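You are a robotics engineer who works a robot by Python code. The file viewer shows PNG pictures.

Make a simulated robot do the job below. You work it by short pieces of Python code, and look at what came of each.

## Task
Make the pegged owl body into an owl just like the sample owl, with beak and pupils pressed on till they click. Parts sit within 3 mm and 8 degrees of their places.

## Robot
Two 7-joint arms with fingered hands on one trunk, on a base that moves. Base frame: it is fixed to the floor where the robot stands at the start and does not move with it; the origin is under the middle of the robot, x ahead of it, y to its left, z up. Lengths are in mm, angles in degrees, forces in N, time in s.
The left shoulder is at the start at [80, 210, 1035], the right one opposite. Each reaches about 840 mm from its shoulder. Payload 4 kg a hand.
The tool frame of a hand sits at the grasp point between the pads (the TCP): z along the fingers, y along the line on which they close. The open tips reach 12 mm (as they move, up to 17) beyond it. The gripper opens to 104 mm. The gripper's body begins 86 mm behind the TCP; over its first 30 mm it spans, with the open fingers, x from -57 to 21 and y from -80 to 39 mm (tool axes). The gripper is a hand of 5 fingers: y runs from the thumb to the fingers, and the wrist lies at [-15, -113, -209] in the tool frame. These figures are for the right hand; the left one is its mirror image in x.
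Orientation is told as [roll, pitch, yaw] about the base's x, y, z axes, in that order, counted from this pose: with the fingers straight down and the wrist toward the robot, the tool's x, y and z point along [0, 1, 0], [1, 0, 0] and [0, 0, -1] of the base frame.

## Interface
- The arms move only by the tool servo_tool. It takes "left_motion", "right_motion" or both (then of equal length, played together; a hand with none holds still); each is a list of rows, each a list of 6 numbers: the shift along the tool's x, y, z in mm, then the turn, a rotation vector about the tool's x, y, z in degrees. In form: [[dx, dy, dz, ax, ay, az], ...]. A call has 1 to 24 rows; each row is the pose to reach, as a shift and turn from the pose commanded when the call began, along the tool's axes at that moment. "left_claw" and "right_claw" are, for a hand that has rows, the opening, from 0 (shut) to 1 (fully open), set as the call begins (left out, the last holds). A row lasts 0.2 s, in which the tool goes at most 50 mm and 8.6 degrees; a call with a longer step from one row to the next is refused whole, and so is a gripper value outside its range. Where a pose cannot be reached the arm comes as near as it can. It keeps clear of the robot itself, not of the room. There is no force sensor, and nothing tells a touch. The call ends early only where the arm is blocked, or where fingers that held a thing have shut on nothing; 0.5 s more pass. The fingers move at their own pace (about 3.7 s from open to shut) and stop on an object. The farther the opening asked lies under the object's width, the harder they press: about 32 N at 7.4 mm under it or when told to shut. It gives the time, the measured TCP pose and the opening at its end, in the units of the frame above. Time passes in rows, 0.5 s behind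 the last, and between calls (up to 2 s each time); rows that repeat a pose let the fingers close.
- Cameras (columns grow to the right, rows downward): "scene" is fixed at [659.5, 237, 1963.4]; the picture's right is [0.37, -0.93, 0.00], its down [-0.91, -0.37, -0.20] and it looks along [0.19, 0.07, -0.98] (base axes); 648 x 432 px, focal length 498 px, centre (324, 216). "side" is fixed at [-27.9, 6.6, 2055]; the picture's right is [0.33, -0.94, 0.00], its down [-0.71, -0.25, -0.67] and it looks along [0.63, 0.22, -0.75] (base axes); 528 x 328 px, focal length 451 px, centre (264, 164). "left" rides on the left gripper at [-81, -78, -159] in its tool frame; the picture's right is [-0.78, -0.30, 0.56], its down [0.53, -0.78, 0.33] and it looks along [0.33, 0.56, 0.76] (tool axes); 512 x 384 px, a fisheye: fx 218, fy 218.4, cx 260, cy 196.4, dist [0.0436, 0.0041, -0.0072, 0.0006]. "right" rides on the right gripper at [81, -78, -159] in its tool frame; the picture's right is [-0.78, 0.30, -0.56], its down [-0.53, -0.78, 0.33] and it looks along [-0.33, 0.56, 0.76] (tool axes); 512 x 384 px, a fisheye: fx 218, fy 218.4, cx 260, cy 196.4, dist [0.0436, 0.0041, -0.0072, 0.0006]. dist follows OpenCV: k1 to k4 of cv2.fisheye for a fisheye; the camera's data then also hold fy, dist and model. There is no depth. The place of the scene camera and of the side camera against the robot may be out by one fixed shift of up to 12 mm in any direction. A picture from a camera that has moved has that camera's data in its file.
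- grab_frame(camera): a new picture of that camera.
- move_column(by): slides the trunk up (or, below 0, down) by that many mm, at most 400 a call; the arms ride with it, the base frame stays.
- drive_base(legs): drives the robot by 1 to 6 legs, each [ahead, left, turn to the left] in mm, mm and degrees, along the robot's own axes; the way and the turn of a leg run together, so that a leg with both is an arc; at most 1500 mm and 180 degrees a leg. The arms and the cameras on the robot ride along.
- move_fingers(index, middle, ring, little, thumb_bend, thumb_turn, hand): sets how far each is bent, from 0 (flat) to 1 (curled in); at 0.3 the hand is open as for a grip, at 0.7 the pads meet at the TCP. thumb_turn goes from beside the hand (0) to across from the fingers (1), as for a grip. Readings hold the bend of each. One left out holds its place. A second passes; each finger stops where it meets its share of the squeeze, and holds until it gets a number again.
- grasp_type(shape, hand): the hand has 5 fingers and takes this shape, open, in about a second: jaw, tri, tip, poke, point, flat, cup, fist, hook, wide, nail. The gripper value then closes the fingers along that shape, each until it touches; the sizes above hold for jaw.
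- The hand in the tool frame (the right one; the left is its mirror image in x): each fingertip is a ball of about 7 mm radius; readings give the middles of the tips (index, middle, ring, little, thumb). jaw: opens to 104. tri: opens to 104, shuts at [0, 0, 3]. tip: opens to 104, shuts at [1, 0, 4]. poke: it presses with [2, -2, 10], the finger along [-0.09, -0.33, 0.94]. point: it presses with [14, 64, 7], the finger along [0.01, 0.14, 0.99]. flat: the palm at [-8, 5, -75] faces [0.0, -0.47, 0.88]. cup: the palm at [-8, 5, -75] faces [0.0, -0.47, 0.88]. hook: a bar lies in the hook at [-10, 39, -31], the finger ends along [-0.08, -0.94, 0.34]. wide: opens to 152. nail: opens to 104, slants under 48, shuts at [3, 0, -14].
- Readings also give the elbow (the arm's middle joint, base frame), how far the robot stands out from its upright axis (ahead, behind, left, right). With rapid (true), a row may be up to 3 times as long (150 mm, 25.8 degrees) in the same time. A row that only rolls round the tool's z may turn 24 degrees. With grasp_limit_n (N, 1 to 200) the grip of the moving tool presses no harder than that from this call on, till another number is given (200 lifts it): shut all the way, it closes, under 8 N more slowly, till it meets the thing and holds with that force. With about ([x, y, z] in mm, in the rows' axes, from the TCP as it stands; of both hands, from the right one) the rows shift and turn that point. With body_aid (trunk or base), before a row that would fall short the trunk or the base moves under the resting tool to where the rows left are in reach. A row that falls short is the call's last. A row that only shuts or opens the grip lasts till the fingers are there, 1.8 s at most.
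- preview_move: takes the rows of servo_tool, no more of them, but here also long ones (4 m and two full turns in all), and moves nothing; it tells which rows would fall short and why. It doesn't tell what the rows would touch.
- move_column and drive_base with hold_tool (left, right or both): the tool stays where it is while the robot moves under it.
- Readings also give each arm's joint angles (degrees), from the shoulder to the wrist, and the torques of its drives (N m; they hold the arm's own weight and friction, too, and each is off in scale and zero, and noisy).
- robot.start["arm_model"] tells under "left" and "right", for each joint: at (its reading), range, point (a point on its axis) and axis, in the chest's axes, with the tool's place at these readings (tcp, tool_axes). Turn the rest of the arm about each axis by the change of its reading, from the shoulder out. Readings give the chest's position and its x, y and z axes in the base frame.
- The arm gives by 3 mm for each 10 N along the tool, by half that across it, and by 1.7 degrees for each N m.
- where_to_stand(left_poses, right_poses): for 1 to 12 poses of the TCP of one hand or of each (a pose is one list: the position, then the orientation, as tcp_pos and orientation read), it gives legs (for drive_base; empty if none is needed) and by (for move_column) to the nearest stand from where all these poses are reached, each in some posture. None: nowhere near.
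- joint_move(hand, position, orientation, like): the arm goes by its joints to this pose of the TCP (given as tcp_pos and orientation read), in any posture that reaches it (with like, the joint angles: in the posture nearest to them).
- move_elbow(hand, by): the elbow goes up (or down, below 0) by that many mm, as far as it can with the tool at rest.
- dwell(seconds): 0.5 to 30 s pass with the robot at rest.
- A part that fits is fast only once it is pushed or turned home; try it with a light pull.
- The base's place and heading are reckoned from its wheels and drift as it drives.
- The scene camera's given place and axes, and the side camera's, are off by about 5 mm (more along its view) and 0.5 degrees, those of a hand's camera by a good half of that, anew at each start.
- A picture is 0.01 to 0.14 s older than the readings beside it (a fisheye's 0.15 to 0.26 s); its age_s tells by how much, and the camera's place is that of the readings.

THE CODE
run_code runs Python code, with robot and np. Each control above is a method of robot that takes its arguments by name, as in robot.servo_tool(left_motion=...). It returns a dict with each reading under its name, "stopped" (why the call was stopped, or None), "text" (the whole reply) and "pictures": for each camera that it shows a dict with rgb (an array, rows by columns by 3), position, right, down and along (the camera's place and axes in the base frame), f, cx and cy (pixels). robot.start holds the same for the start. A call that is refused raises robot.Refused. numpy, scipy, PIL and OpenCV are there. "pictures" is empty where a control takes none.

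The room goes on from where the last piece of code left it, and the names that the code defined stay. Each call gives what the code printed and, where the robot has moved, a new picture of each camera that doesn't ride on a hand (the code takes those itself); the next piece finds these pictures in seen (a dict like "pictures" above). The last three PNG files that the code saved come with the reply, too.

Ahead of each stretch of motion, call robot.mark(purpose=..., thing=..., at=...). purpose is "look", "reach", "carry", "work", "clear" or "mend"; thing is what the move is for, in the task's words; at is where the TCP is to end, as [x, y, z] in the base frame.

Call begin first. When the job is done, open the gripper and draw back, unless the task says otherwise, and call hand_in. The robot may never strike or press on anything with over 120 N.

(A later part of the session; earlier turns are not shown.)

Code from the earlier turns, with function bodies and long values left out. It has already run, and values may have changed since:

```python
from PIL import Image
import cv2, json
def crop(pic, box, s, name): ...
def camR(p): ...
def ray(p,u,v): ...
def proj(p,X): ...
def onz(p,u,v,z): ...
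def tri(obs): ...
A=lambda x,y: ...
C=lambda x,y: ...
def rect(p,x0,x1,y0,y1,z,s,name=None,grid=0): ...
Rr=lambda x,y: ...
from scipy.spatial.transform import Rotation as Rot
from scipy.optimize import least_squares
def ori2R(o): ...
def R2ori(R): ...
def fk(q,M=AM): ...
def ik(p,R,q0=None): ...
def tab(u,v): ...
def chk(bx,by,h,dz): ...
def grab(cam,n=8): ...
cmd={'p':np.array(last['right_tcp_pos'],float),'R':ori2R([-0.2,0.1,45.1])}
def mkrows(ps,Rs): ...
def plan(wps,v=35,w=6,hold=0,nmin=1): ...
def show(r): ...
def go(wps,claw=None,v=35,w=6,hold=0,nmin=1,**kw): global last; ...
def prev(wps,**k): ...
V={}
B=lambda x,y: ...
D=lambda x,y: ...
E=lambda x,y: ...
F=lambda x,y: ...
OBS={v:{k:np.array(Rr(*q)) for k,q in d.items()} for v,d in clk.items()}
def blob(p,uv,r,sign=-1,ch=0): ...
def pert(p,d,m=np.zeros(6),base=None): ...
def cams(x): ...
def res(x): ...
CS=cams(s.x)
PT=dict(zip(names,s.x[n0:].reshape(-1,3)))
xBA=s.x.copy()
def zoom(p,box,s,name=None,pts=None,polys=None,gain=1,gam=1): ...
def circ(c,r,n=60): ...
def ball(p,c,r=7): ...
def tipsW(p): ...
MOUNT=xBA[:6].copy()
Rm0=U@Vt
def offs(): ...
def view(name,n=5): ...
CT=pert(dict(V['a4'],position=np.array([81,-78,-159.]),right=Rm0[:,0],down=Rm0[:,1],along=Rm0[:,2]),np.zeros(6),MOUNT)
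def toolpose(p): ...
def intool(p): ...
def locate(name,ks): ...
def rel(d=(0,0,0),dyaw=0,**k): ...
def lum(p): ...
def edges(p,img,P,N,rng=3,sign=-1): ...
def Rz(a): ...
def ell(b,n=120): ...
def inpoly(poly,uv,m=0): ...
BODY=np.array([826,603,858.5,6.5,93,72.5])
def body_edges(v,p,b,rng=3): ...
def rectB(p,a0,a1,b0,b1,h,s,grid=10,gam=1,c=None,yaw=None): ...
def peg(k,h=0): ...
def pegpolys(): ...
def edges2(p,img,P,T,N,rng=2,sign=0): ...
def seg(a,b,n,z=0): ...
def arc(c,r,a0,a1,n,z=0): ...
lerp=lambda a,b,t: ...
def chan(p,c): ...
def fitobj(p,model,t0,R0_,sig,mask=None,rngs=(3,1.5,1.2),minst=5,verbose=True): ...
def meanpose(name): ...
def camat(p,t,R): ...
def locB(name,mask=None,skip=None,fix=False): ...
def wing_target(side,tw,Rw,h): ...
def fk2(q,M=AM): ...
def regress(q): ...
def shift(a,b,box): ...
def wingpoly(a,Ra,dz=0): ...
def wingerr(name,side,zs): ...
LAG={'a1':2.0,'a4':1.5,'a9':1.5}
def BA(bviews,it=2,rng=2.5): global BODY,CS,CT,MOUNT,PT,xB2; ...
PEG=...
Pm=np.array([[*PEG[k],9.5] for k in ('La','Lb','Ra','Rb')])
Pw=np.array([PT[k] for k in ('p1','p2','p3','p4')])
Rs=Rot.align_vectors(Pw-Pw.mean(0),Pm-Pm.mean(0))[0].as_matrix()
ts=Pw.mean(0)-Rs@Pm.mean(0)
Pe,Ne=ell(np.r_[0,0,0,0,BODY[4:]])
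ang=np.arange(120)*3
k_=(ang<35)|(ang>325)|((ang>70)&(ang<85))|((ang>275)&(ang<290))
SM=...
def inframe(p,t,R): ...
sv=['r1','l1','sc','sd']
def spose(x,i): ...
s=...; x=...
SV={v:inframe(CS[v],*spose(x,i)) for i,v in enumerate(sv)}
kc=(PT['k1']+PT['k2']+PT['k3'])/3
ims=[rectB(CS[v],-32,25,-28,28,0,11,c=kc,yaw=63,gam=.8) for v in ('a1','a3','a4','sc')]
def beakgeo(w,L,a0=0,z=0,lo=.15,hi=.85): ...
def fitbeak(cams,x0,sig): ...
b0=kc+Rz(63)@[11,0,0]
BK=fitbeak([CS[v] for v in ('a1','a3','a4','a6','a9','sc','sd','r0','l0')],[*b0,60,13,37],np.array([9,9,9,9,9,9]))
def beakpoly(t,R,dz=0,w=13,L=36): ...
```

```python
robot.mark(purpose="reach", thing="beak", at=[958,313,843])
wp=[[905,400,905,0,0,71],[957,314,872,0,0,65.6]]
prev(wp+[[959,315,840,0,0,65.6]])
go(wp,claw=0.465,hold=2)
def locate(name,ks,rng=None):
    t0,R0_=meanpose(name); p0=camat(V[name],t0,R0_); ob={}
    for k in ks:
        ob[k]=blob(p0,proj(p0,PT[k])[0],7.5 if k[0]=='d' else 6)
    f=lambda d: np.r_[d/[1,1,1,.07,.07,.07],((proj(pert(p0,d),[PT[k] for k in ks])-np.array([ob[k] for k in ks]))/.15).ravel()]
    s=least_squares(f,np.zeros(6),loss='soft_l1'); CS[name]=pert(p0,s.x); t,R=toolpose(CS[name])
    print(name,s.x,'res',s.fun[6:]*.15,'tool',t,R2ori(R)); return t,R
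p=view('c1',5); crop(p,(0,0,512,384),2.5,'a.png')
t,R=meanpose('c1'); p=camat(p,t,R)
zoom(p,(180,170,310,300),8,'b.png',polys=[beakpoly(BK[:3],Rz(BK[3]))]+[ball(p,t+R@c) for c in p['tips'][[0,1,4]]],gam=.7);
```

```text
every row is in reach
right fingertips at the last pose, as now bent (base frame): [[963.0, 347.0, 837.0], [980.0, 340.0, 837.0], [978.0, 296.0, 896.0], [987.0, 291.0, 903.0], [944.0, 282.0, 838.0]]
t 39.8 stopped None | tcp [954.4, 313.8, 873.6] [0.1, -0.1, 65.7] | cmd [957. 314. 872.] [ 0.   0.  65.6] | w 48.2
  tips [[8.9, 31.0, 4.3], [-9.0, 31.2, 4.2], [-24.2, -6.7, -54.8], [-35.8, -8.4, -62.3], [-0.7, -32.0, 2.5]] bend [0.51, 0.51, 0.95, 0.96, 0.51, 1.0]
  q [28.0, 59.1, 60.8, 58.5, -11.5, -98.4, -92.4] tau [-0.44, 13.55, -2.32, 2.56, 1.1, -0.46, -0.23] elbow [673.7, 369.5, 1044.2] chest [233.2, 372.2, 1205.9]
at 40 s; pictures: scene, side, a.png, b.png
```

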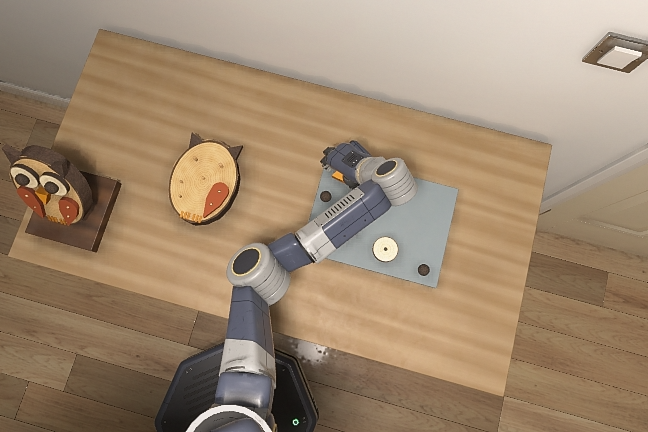

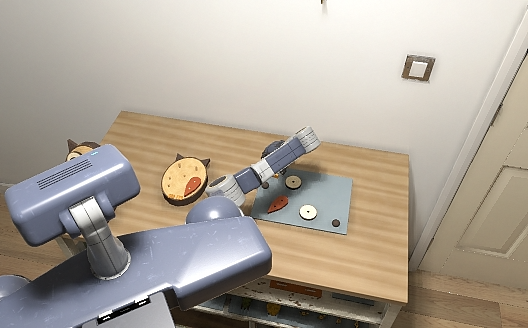

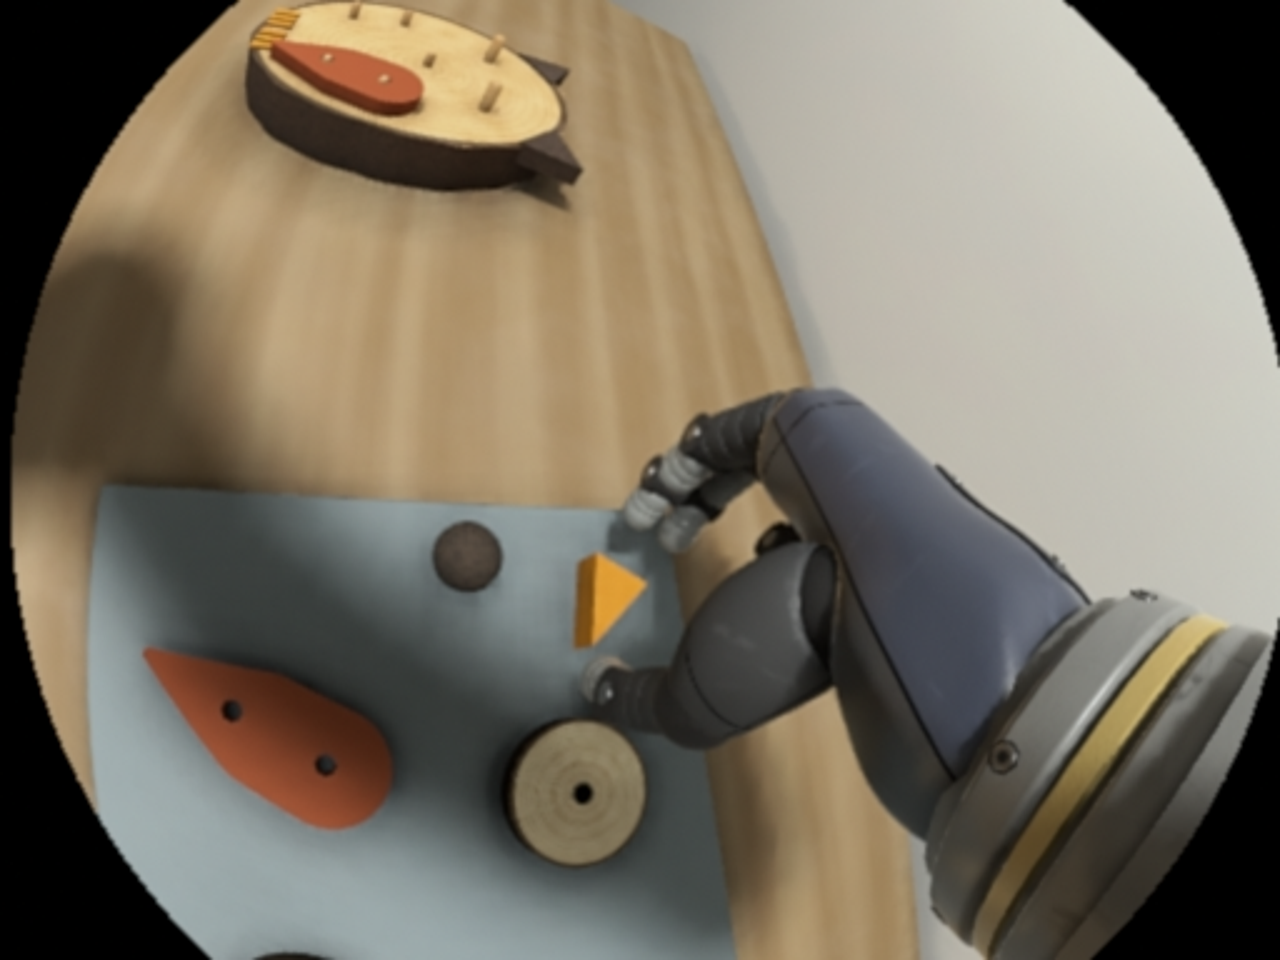

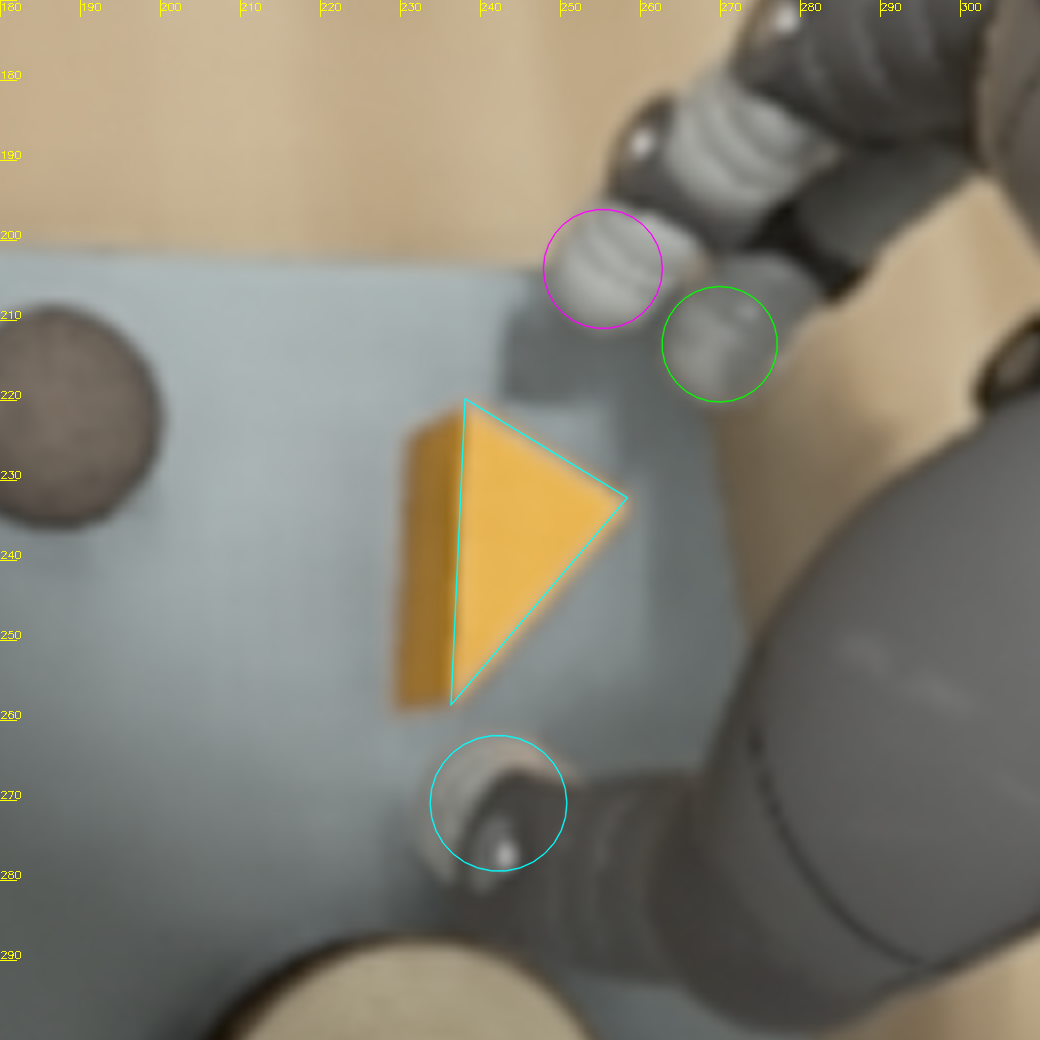

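```python
t,R=locate('c1',['w1a','w1b','d1'])
BK=fitbeak([CS[v] for v in ('c1','c1','a1','a3','a4','a6','sc')],BK,np.array([9,9,9,9,9,9]))
g=BK[:3]+Rz(BK[3])@[-18,0,0]; g[2]=843.0
o=t-cmd['p']; print(g,o)
go([[*(g-o+[0,0,18]),0,0,BK[3]],[*(g-o),0,0,BK[3]]],v=9,hold=2)
p=view('c2',5); t,R=locate('c2',['w1a','w1b','d1'])
print((beakpoly(BK[:3],Rz(BK[3]))-t)@R)
zoom(CS['c2'],(180,170,310,300),8,'b.png',polys=[beakpoly(BK[:3],Rz(BK[3]))],gam=.7);
```

```text
c1 [-0.02  0.44 -0.45  0.01  0.01  0.05] res [ 0.01  0.   -0.02  0.06 -0.01 -0.1 ] tool [954.79 313.88 873.24] [ 0.09 -0.04 65.78]
[965.69 329.57 845.36  65.61  13.26  36.22] [0.08 0.07 0.09 0.21 0.09 0.26] [-0.0, 0.05, -0.0, -0.0, 0.05, -0.0, -0.0, -0.1, -0.05, 0.05, 0.09, -0.1, -0.0, 0.0, 0.1, -0.1, 0.05, -0.0, -0.0, -0.2, -0.0]
[958.25 313.18 843.  ] [-2.21 -0.12  1.24]
t 41.4 stopped None | tcp [959.0, 311.6, 841.9] [0.2, -0.1, 65.8] | cmd [960.46 313.3  841.76] [ 0.    0.   65.61] | w 48.2
  tips [[8.9, 31.0, 4.3], [-9.0, 31.2, 4.2], [-24.2, -6.7, -54.8], [-35.8, -8.4, -62.3], [-0.7, -32.0, 2.5]] bend [0.51, 0.51, 0.95, 0.96, 0.51, 1.0]
  q [29.9, 57.3, 61.0, 53.7, -10.3, -93.8, -93.9] tau [-0.37, 13.51, -2.12, 2.59, 1.11, -0.34, -0.22] elbow [671.8, 361.9, 1033.9] chest [233.2, 372.2, 1205.9]
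c2 [-0.33  0.06 -0.04  0.    0.   -0.01] res [-0.    0.01  0.   -0.01 -0.    0.  ] tool [958.15 310.93 841.83] [ 0.16 -0.09 65.84]
[[-12.24  20.05  -3.54]
 [ 13.76  20.15  -3.47]
 [  0.91 -15.9   -3.56]]
at 41 s; pictures: scene, side, b.png
```

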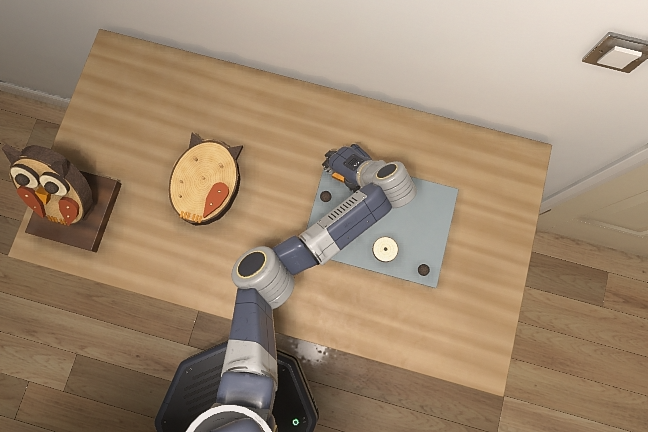

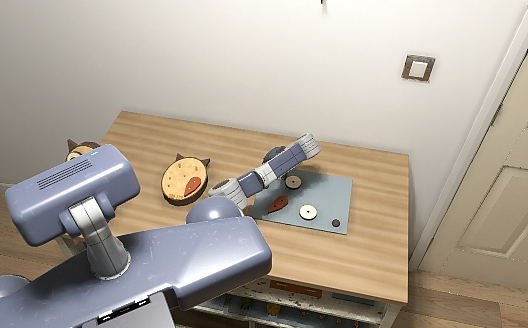

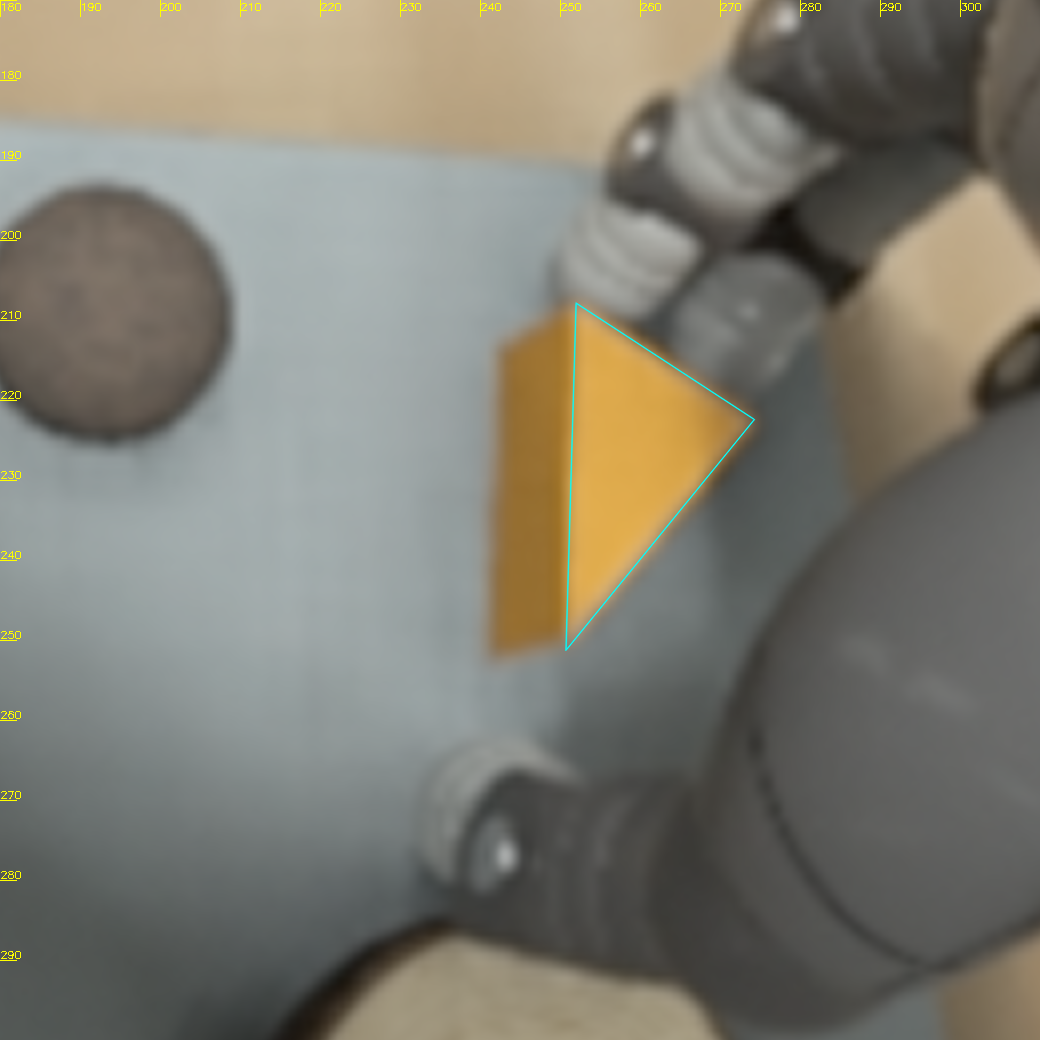

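```python
rel((0.4,2.7,1.2),claw=0.0,grasp_limit_n=9,hold=4)
p=view('c3',5); t,R=locate('c3',['w1a','w1b','d1'])
RB=np.array([[0,1,0],[1,0,0],[0,0,-1.]]).T
BEAK=[(g_,'r',-1,None) for g_ in beakgeo(13.25,36.2)]
zb=t[2]-BK[2]
tb,Rb=fitobj(intool(p),BEAK,np.array([0,17,zb]),RB,np.array([5,5,.05,.1,.1,9]))
zoom(intool(p),(200,180,300,290),9,'a.png',polys=[beakpoly(tb,Rb),beakpoly(tb,Rb,-16)],gam=.7);
```

```text
t 42.9 stopped None | tcp [958.9, 314.0, 844.5] [0.2, -0.1, 65.8] | cmd [960.86 316.   842.96] [ 0.    0.   65.61] | w 30.6
  tips [[9.4, 22.9, 3.8], [-8.7, 21.6, 3.7], [-24.7, -6.7, -59.1], [-36.4, -7.5, -65.3], [-0.5, -23.8, 3.0]] bend [0.58, 0.59, 0.97, 0.98, 0.57, 1.0]
  q [29.2, 58.0, 62.3, 54.0, -11.5, -93.8, -94.1] tau [-0.22, 13.8, -2.44, 2.27, 1.06, -0.43, -0.19] elbow [672.8, 368.4, 1038.9] chest [233.2, 372.2, 1205.6]
c3 [-1.23 -0.5  -0.73 -0.01  0.01  0.02] res [-0.06  0.04  0.04  0.01 -0.   -0.05] tool [958.35 313.37 843.34] [ 0.1  -0.07 65.83]
t [-0.44 15.68 -2.02] rot [ 0.01  0.01 -1.3 ] bias [0. 0. 0.] n 40 mad 0.1 sd [0.13 0.1  0.05 0.1  0.1  0.43]
at 43 s; pictures: scene, side, a.png
```

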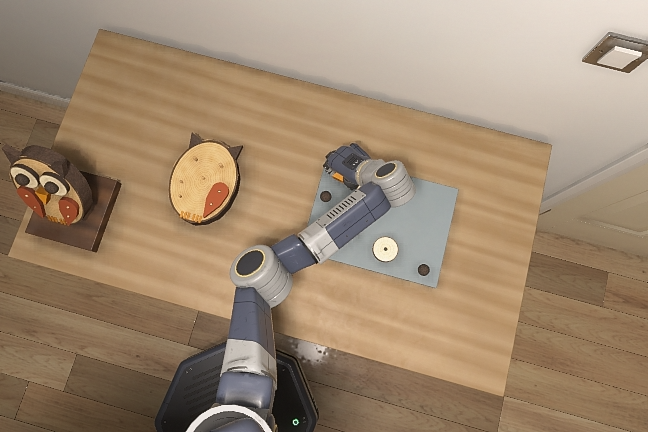

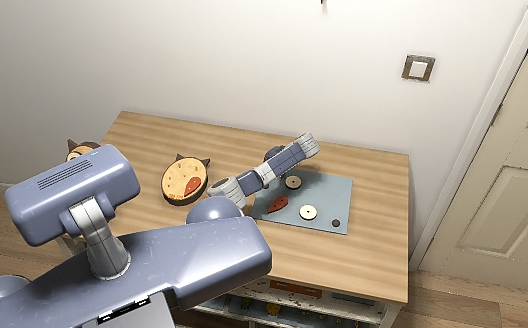

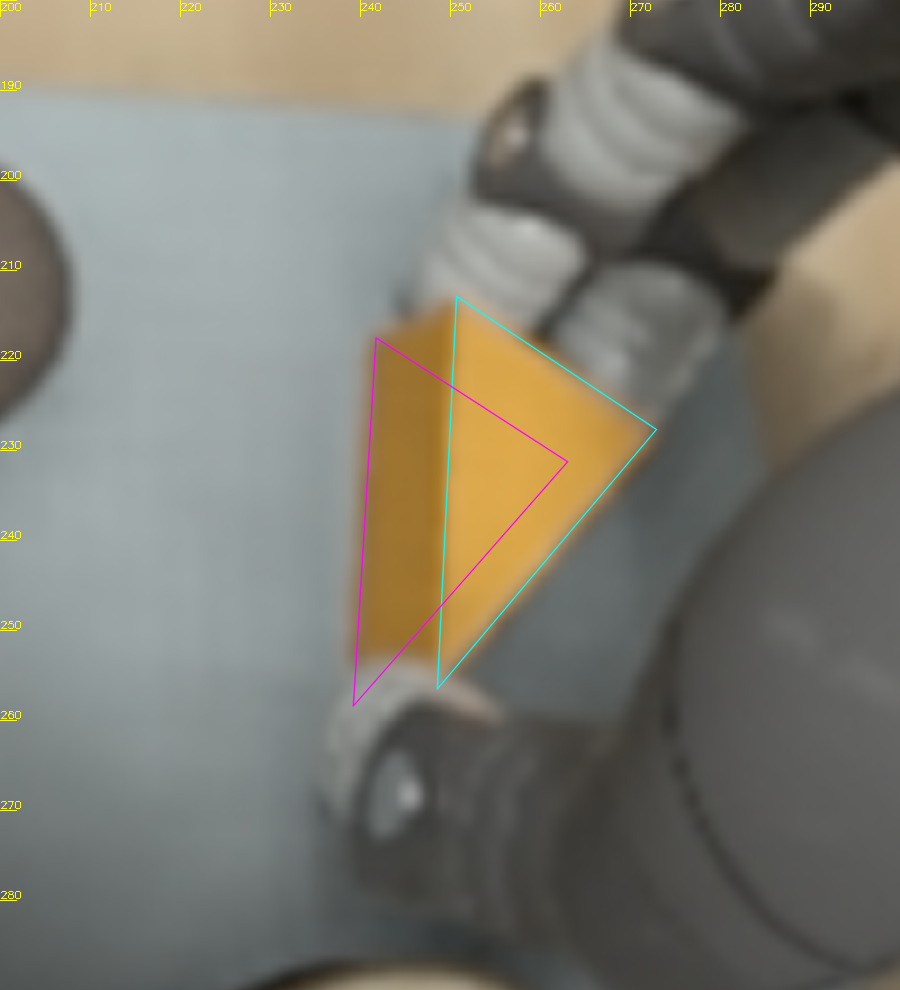

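```python
def beak_target(tb,Rb,h):
    Rt=Rz(BODY[3])@Rb.T
    return peg('k',h)-Rt@(tb+Rb@[-9.15,0,-16]),Rt
tt,Rt=beak_target(tb,Rb,22); print(tt,R2ori(Rt))
robot.mark(purpose="carry", thing="beak", at=[float(v) for v in beak_target(tb,Rb,3)[0]])
c=cmd['p'].copy(); yw=R2ori(Rt)[2]; o=np.array([-1,-2.5,0.5])
wp=[[*(c+[0,0,25]),0,0,65.5],[915,400,905,0,0,48],[825,565,903,0,0,15],[*(tt-o),0,0,yw]]
prev(wp,v=30,w=5,hold=2)
go(wp,v=30,w=5,hold=2)
p=view('c4',6); BM=[np.array([(236,215),(250,208),(277,228),(250,260),(236,260)])]
t,R=locB('c4',BM)
tb,Rb=fitobj(intool(p),BEAK,tb,Rb,np.array([5,5,.05,.1,.1,9]))
zoom(CS['c4'],(165,130,335,320),6,'a.png',polys=[ell(BODY)[0],beakpoly(t+R@tb,R@Rb),circ(peg('k'),2.5)],pts=[peg(k) for k in PEG],gam=.8);
```

```text
[827.61 602.45 889.93] [-0.01 -0.01  8.11]
every row is in reach
right fingertips at the last pose, as now bent (base frame): [[848.0, 615.0, 887.0], [850.0, 597.0, 887.0], [824.0, 577.0, 950.0], [824.0, 566.0, 956.0], [803.0, 600.0, 888.0]]
t 47.5 stopped None | tcp [827.3, 602.3, 891.0] [0.2, 0.0, 8.5] | cmd [828.61 604.95 889.43] [0.   0.   8.11] | w 29.9
  tips [[9.4, 22.9, 3.8], [-7.5, 20.9, 4.4], [-25.4, -4.6, -66.4], [-37.2, -5.7, -69.9], [-0.5, -23.8, 3.0]] bend [0.58, 0.59, 1.0, 1.0, 0.57, 1.0]
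  q [-42.0, 53.7, 70.3, 84.8, -53.9, -65.5, 5.3] tau [-0.7, 10.19, -4.0, 2.73, 0.27, 0.4, -0.22] elbow [430.9, 519.4, 1025.3] chest [232.5, 373.2, 1206.5]
c4 d [ 1.08  0.26 -0.66  0.   -0.01 -0.  ] n 59 mad 0.0 sd [0.24 0.22 0.19] tool [828.48 602.62 889.76] [ 0.19 -0.07  8.45]
t [-0.44 15.36 -2.02] rot [-0.   -0.    0.94] bias [0. 0. 0.] n 10 mad 0.21 sd [5.   0.14 0.05 0.1  0.1  1.47]
at 47 s; pictures: scene, side, a.png
```

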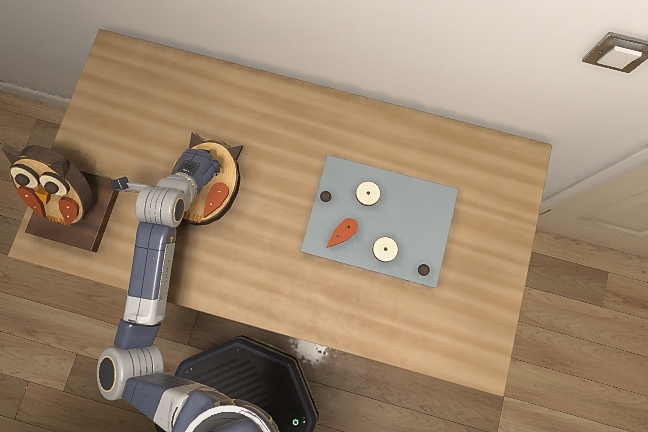

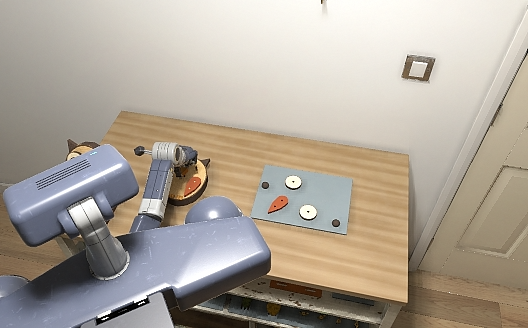

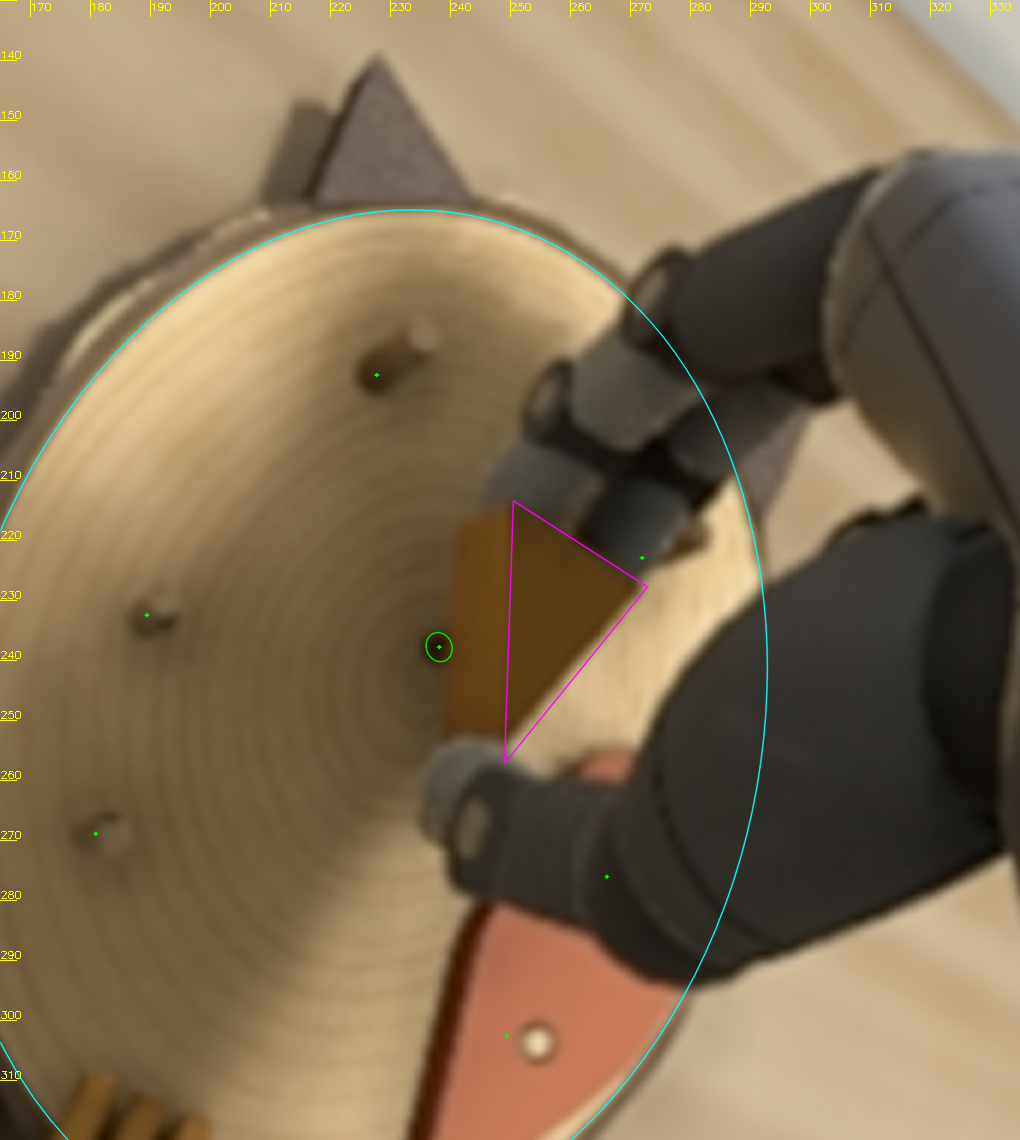

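```python
gg=beakgeo(13.25,36.2); gb=beakgeo(13.25,36.2,z=-16)
BEAK=[(g_,'rgb',0,None) for g_ in gg]+[(gb[1],'rgb',0,None)]
for v in ('c3','c4'):
    tb,Rb=fitobj(intool(V[v]),BEAK,np.array([-.44,15.7,zb]),RB@Rz(-1.3),np.array([5,5,.05,.1,.1,9]),minst=3,rngs=(2,1.5,1.2))
    print('hole in tool',tb+Rb@[-9.15,0,-16])
a=zoom(intool(V['c4']),(220,195,290,275),10,polys=[beakpoly(tb,Rb),beakpoly(tb,Rb,-16)],gam=.6)
b=zoom(intool(V['c3']),(220,195,290,275),10,polys=[beakpoly(tb,Rb),beakpoly(tb,Rb,-16)],gam=.8)
Image.fromarray(np.hstack([a,b])).save('a.png')
print('err',t+R@(tb+Rb@[-9.15,0,-16])-peg('k'),np.degrees(np.arctan2((R@Rb)[1,0],(R@Rb)[0,0]))-BODY[3])
def pegview(v,ks,gam=.6):
    ims=[]
    for k in ks:
        a0,b0=PEG[k]; im=rectB(CS[v],a0-12,a0+12,b0-12,b0+12,0,12,grid=0,gam=gam).astype(float)
        im=np.ascontiguousarray(np.clip((im-im.min())/(im.max()-im.min()+1)*255,0,255).astype(np.uint8)[:288,:288])
        cv2.circle(im,(144,144),36 if k[0]=='e' else 30,(0,255,255),1,cv2.LINE_AA); cv2.putText(im,v+' '+k,(5,15),0,.5,(255,0,0),1); ims.append(im)
    return np.hstack(ims)
Image.fromarray(np.vstack([pegview(v,['eL','eR','k','La','Lb']) for v in ('c4','a1','b1','b6')])).save('b.png')
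```

```text
t [-0.24 15.45 -2.03] rot [0.17 0.04 0.09] bias [0. 0. 0.] n 54 mad 0.2 sd [0.12 0.1  0.05 0.25 0.11 0.43]
hole in tool [-0.    6.29 13.96]
t [ 0.15 15.54 -2.01] rot [ 0.06  0.03 -0.26] bias [0. 0. 0.] n 54 mad 0.32 sd [0.13 0.12 0.05 0.12 0.11 0.49]
hole in tool [ 0.42  6.38 13.98]
err [ 0.63  0.87 21.83] 0.08557546930976745
at 47 s; pictures: a.png, b.png
```

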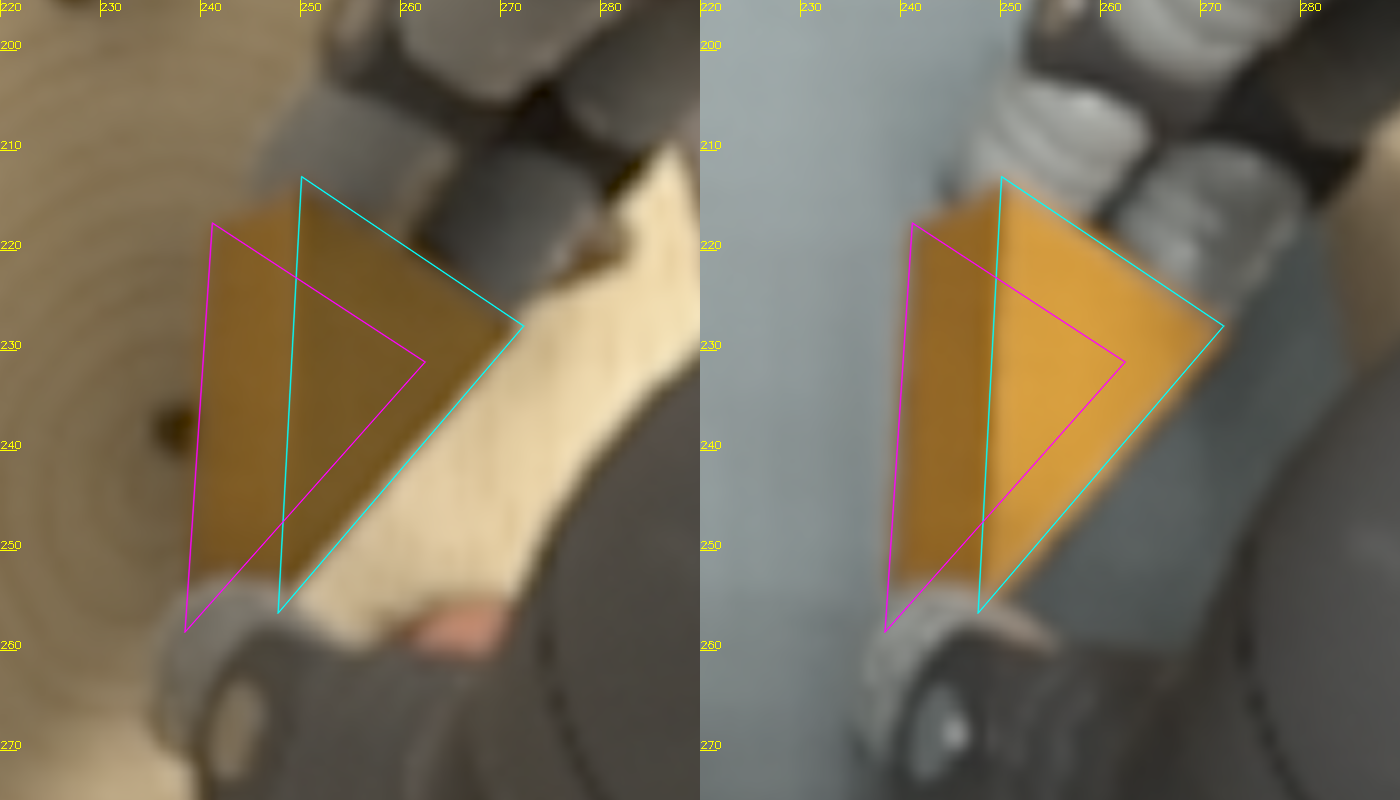

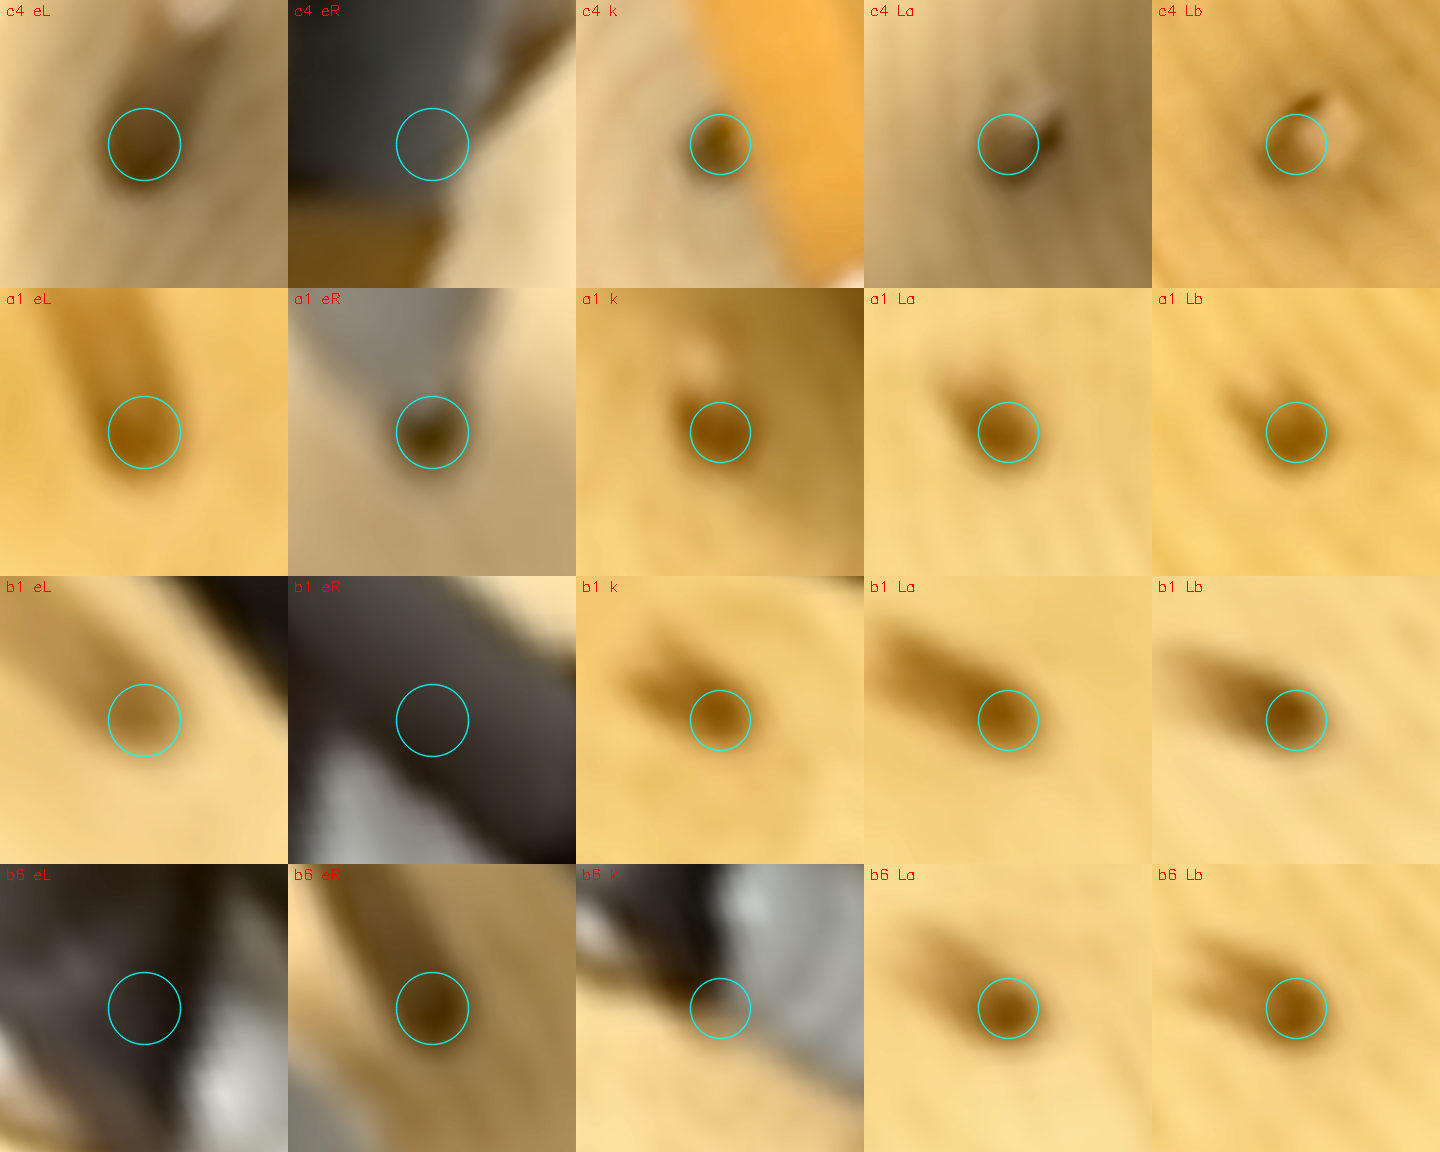

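```python
def beakerr(name,z=None,pic='a.png',skip=None):
    p=view(name,6); t,R=locB(name,BM,skip); q=intool(p)
    out=[]
    for z in (z or [zb]):
        a,Ra=fitobj(q,BEAK,np.array([tb[0],tb[1],z]),Rb,np.array([5,5,.05,.1,.1,9]),minst=3,rngs=(3,1.5,1.2))
        e=t+R@(a+Ra@[-9.15,0,-16])-peg('k'); print('err',e,np.degrees(np.arctan2((R@Ra)[1,0],(R@Ra)[0,0]))-BODY[3]); out.append(e)
    zoom(CS[name],(190,170,310,300),8,pic,polys=[beakpoly(t+R@a,R@Ra),beakpoly(t+R@a,R@Ra,-16),beakpoly(peg('k')+Rz(BODY[3])@[9.15,0,0],Rz(BODY[3]))],gam=.6)
    return out[0]
rel((-0.6,-0.6,-9),v=4,hold=2)
e=beakerr('c5')
```

```text
t 48.5 stopped None | tcp [827.4, 603.3, 880.7] [0.3, 0.0, 8.5] | cmd [828.01 604.35 880.43] [0.   0.   8.11] | w 29.9
  tips [[9.4, 22.9, 3.8], [-7.5, 20.9, 4.4], [-25.4, -4.6, -66.4], [-37.2, -5.7, -69.9], [-0.5, -23.8, 3.0]] bend [0.58, 0.59, 1.0, 1.0, 0.57, 1.0]
  q [-42.3, 52.5, 70.8, 84.4, -53.2, -64.5, 6.0] tau [-0.27, 10.25, -4.36, 2.73, 0.18, 0.55, -0.19] elbow [431.0, 513.6, 1018.3] chest [232.4, 373.1, 1206.5]
c5 d [ 1.19 -0.98 -0.05 -0.01 -0.03 -0.02] n 59 mad 0.09 sd [0.25 0.23 0.19] tool [827.85 601.61 881.18] [ 0.2  -0.04  8.43]
t [ 0.12 15.6  -2.01] rot [0.03 0.02 0.15] bias [0. 0. 0.] n 50 mad 0.22 sd [0.14 0.11 0.05 0.1  0.1  0.51]
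err [ 0.05 -0.18 13.25] 0.20527461612701003
at 49 s; pictures: scene, side, a.png
```

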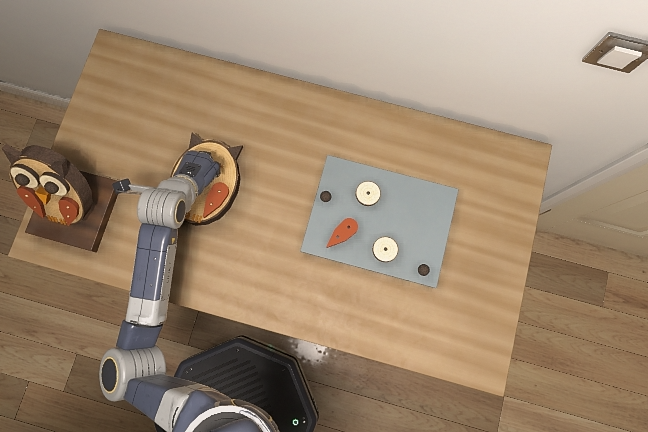

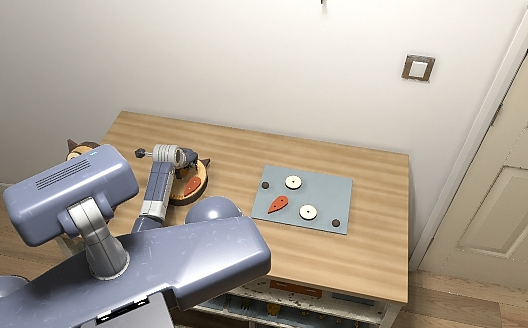

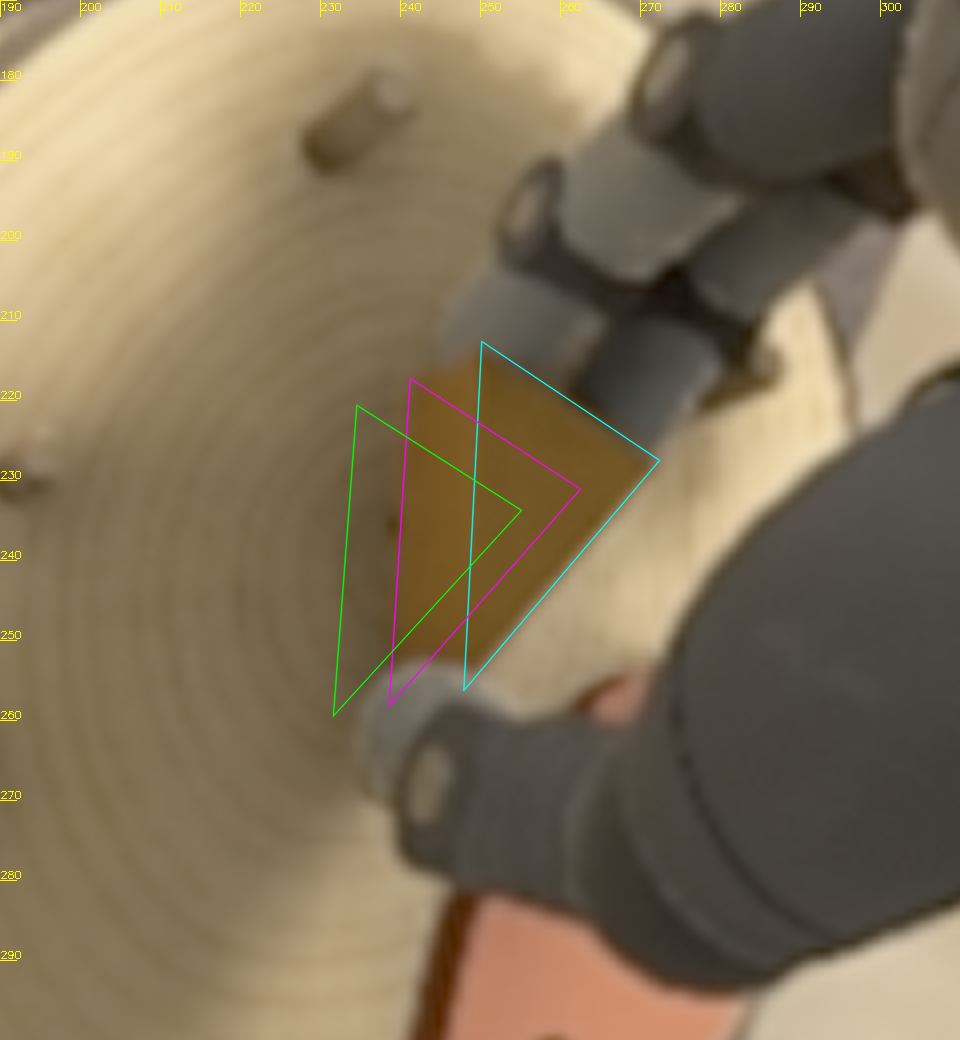

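```python
rel((0,0.3,-8.5),v=2.5,hold=2)
e=beakerr('c6')
```

```text
t 49.8 stopped None | tcp [825.6, 603.0, 873.2] [0.2, 0.0, 8.5] | cmd [828.01 604.65 871.93] [0.   0.   8.11] | w 29.9
  tips [[9.4, 22.9, 3.8], [-7.5, 20.9, 4.4], [-25.4, -4.6, -66.4], [-37.2, -5.7, -69.9], [-0.5, -23.8, 3.0]] bend [0.58, 0.59, 1.0, 1.0, 0.57, 1.0]
  q [-42.4, 51.6, 71.2, 83.7, -52.6, -63.6, 6.6] tau [-0.19, 10.27, -4.04, 2.93, 0.07, 0.31, -0.22] elbow [428.7, 510.0, 1014.4] chest [232.5, 373.2, 1206.5]
c6 d [ 1.72 -0.8  -1.7  -0.01 -0.03 -0.02] n 60 mad 0.1 sd [0.24 0.21 0.19] tool [827.38 601.72 871.22] [ 0.19 -0.07  8.49]
t [ 0.24 15.49 -2.02] rot [0.08 0.03 0.43] bias [0. 0. 0.] n 54 mad 0.21 sd [0.14 0.1  0.05 0.14 0.11 0.46]
err [-0.53  0.01  3.3 ] 0.5555952235478792
at 50 s; pictures: scene, side, a.png
```

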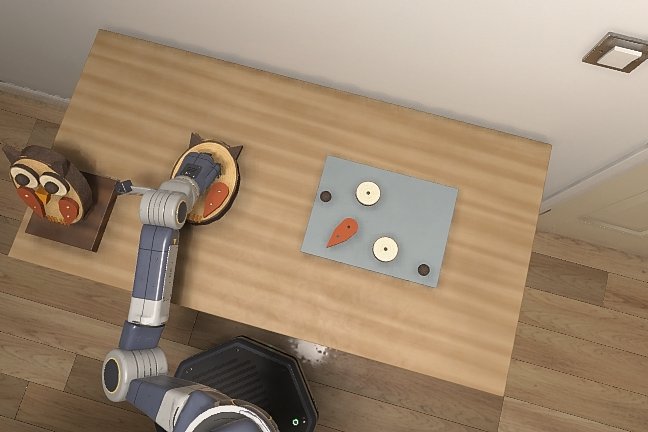

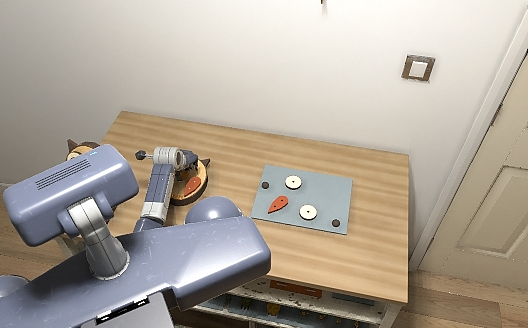

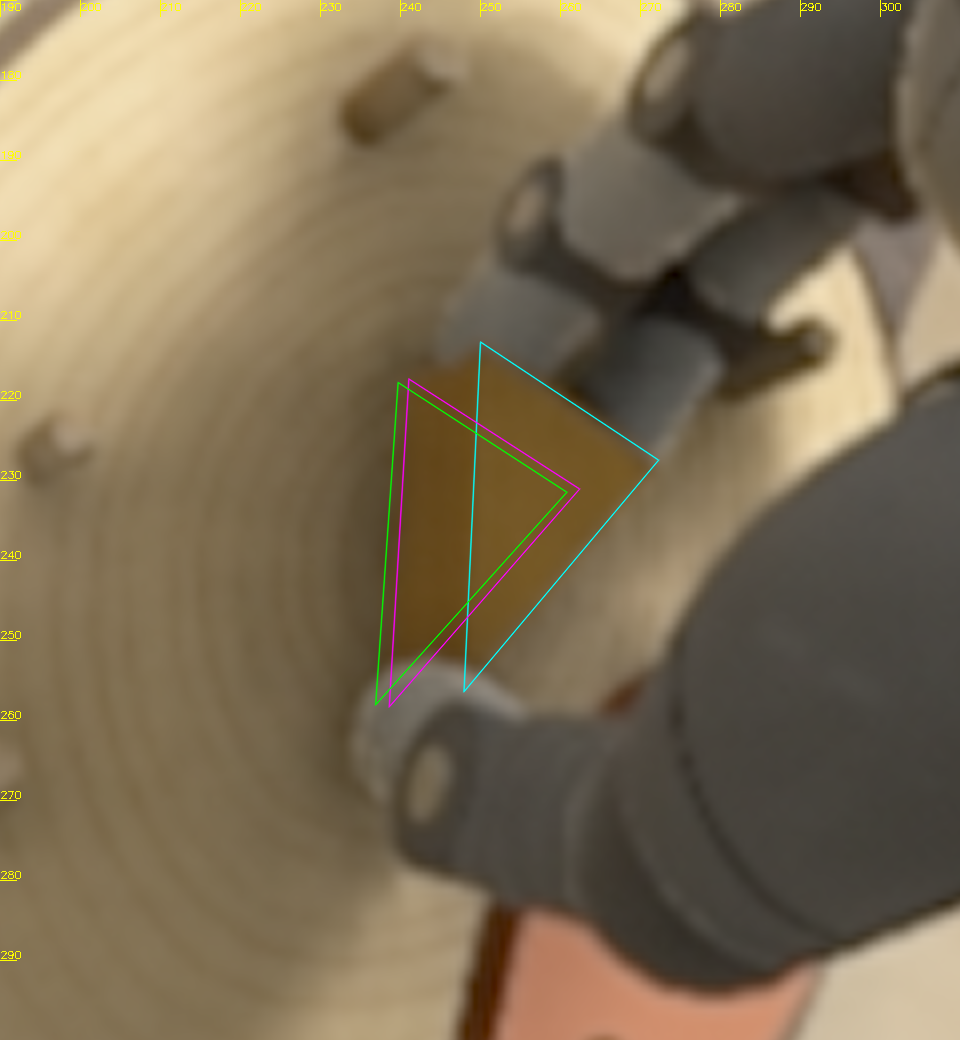

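```python
robot.mark(purpose="work", thing="beak", at=[828,602,867])
rel((0.4,0,-5),v=2,hold=2)
e=beakerr('c7')
```

```text
t 50.9 stopped None | tcp [826.1, 602.6, 868.7] [0.3, -0.1, 8.5] | cmd [828.41 604.65 866.93] [0.   0.   8.11] | w 29.8
  tips [[9.4, 22.9, 3.8], [-7.5, 20.9, 4.4], [-25.4, -4.6, -66.4], [-37.2, -5.7, -69.9], [-0.5, -23.8, 3.0]] bend [0.58, 0.59, 1.0, 1.0, 0.57, 1.0]
  q [-42.4, 51.2, 71.3, 83.4, -52.4, -63.0, 6.9] tau [-0.25, 8.49, -3.11, 2.0, -0.05, -0.07, -0.27] elbow [425.0, 512.2, 1014.2] chest [232.3, 373.2, 1206.5]
c7 d [ 0.71 -0.58 -0.58 -0.   -0.05 -0.02] n 60 mad 0.09 sd [0.27 0.21 0.19] tool [827.56 601.88 868.62] [ 0.23 -0.17  8.45]
t [ 0.32 15.62 -2.03] rot [0.09 0.03 0.15] bias [0. 0. 0.] n 53 mad 0.2 sd [0.14 0.1  0.05 0.15 0.11 0.44]
err [-0.23  0.33  0.72] 0.23711803616755045
at 51 s; pictures: scene, side, a.png
```

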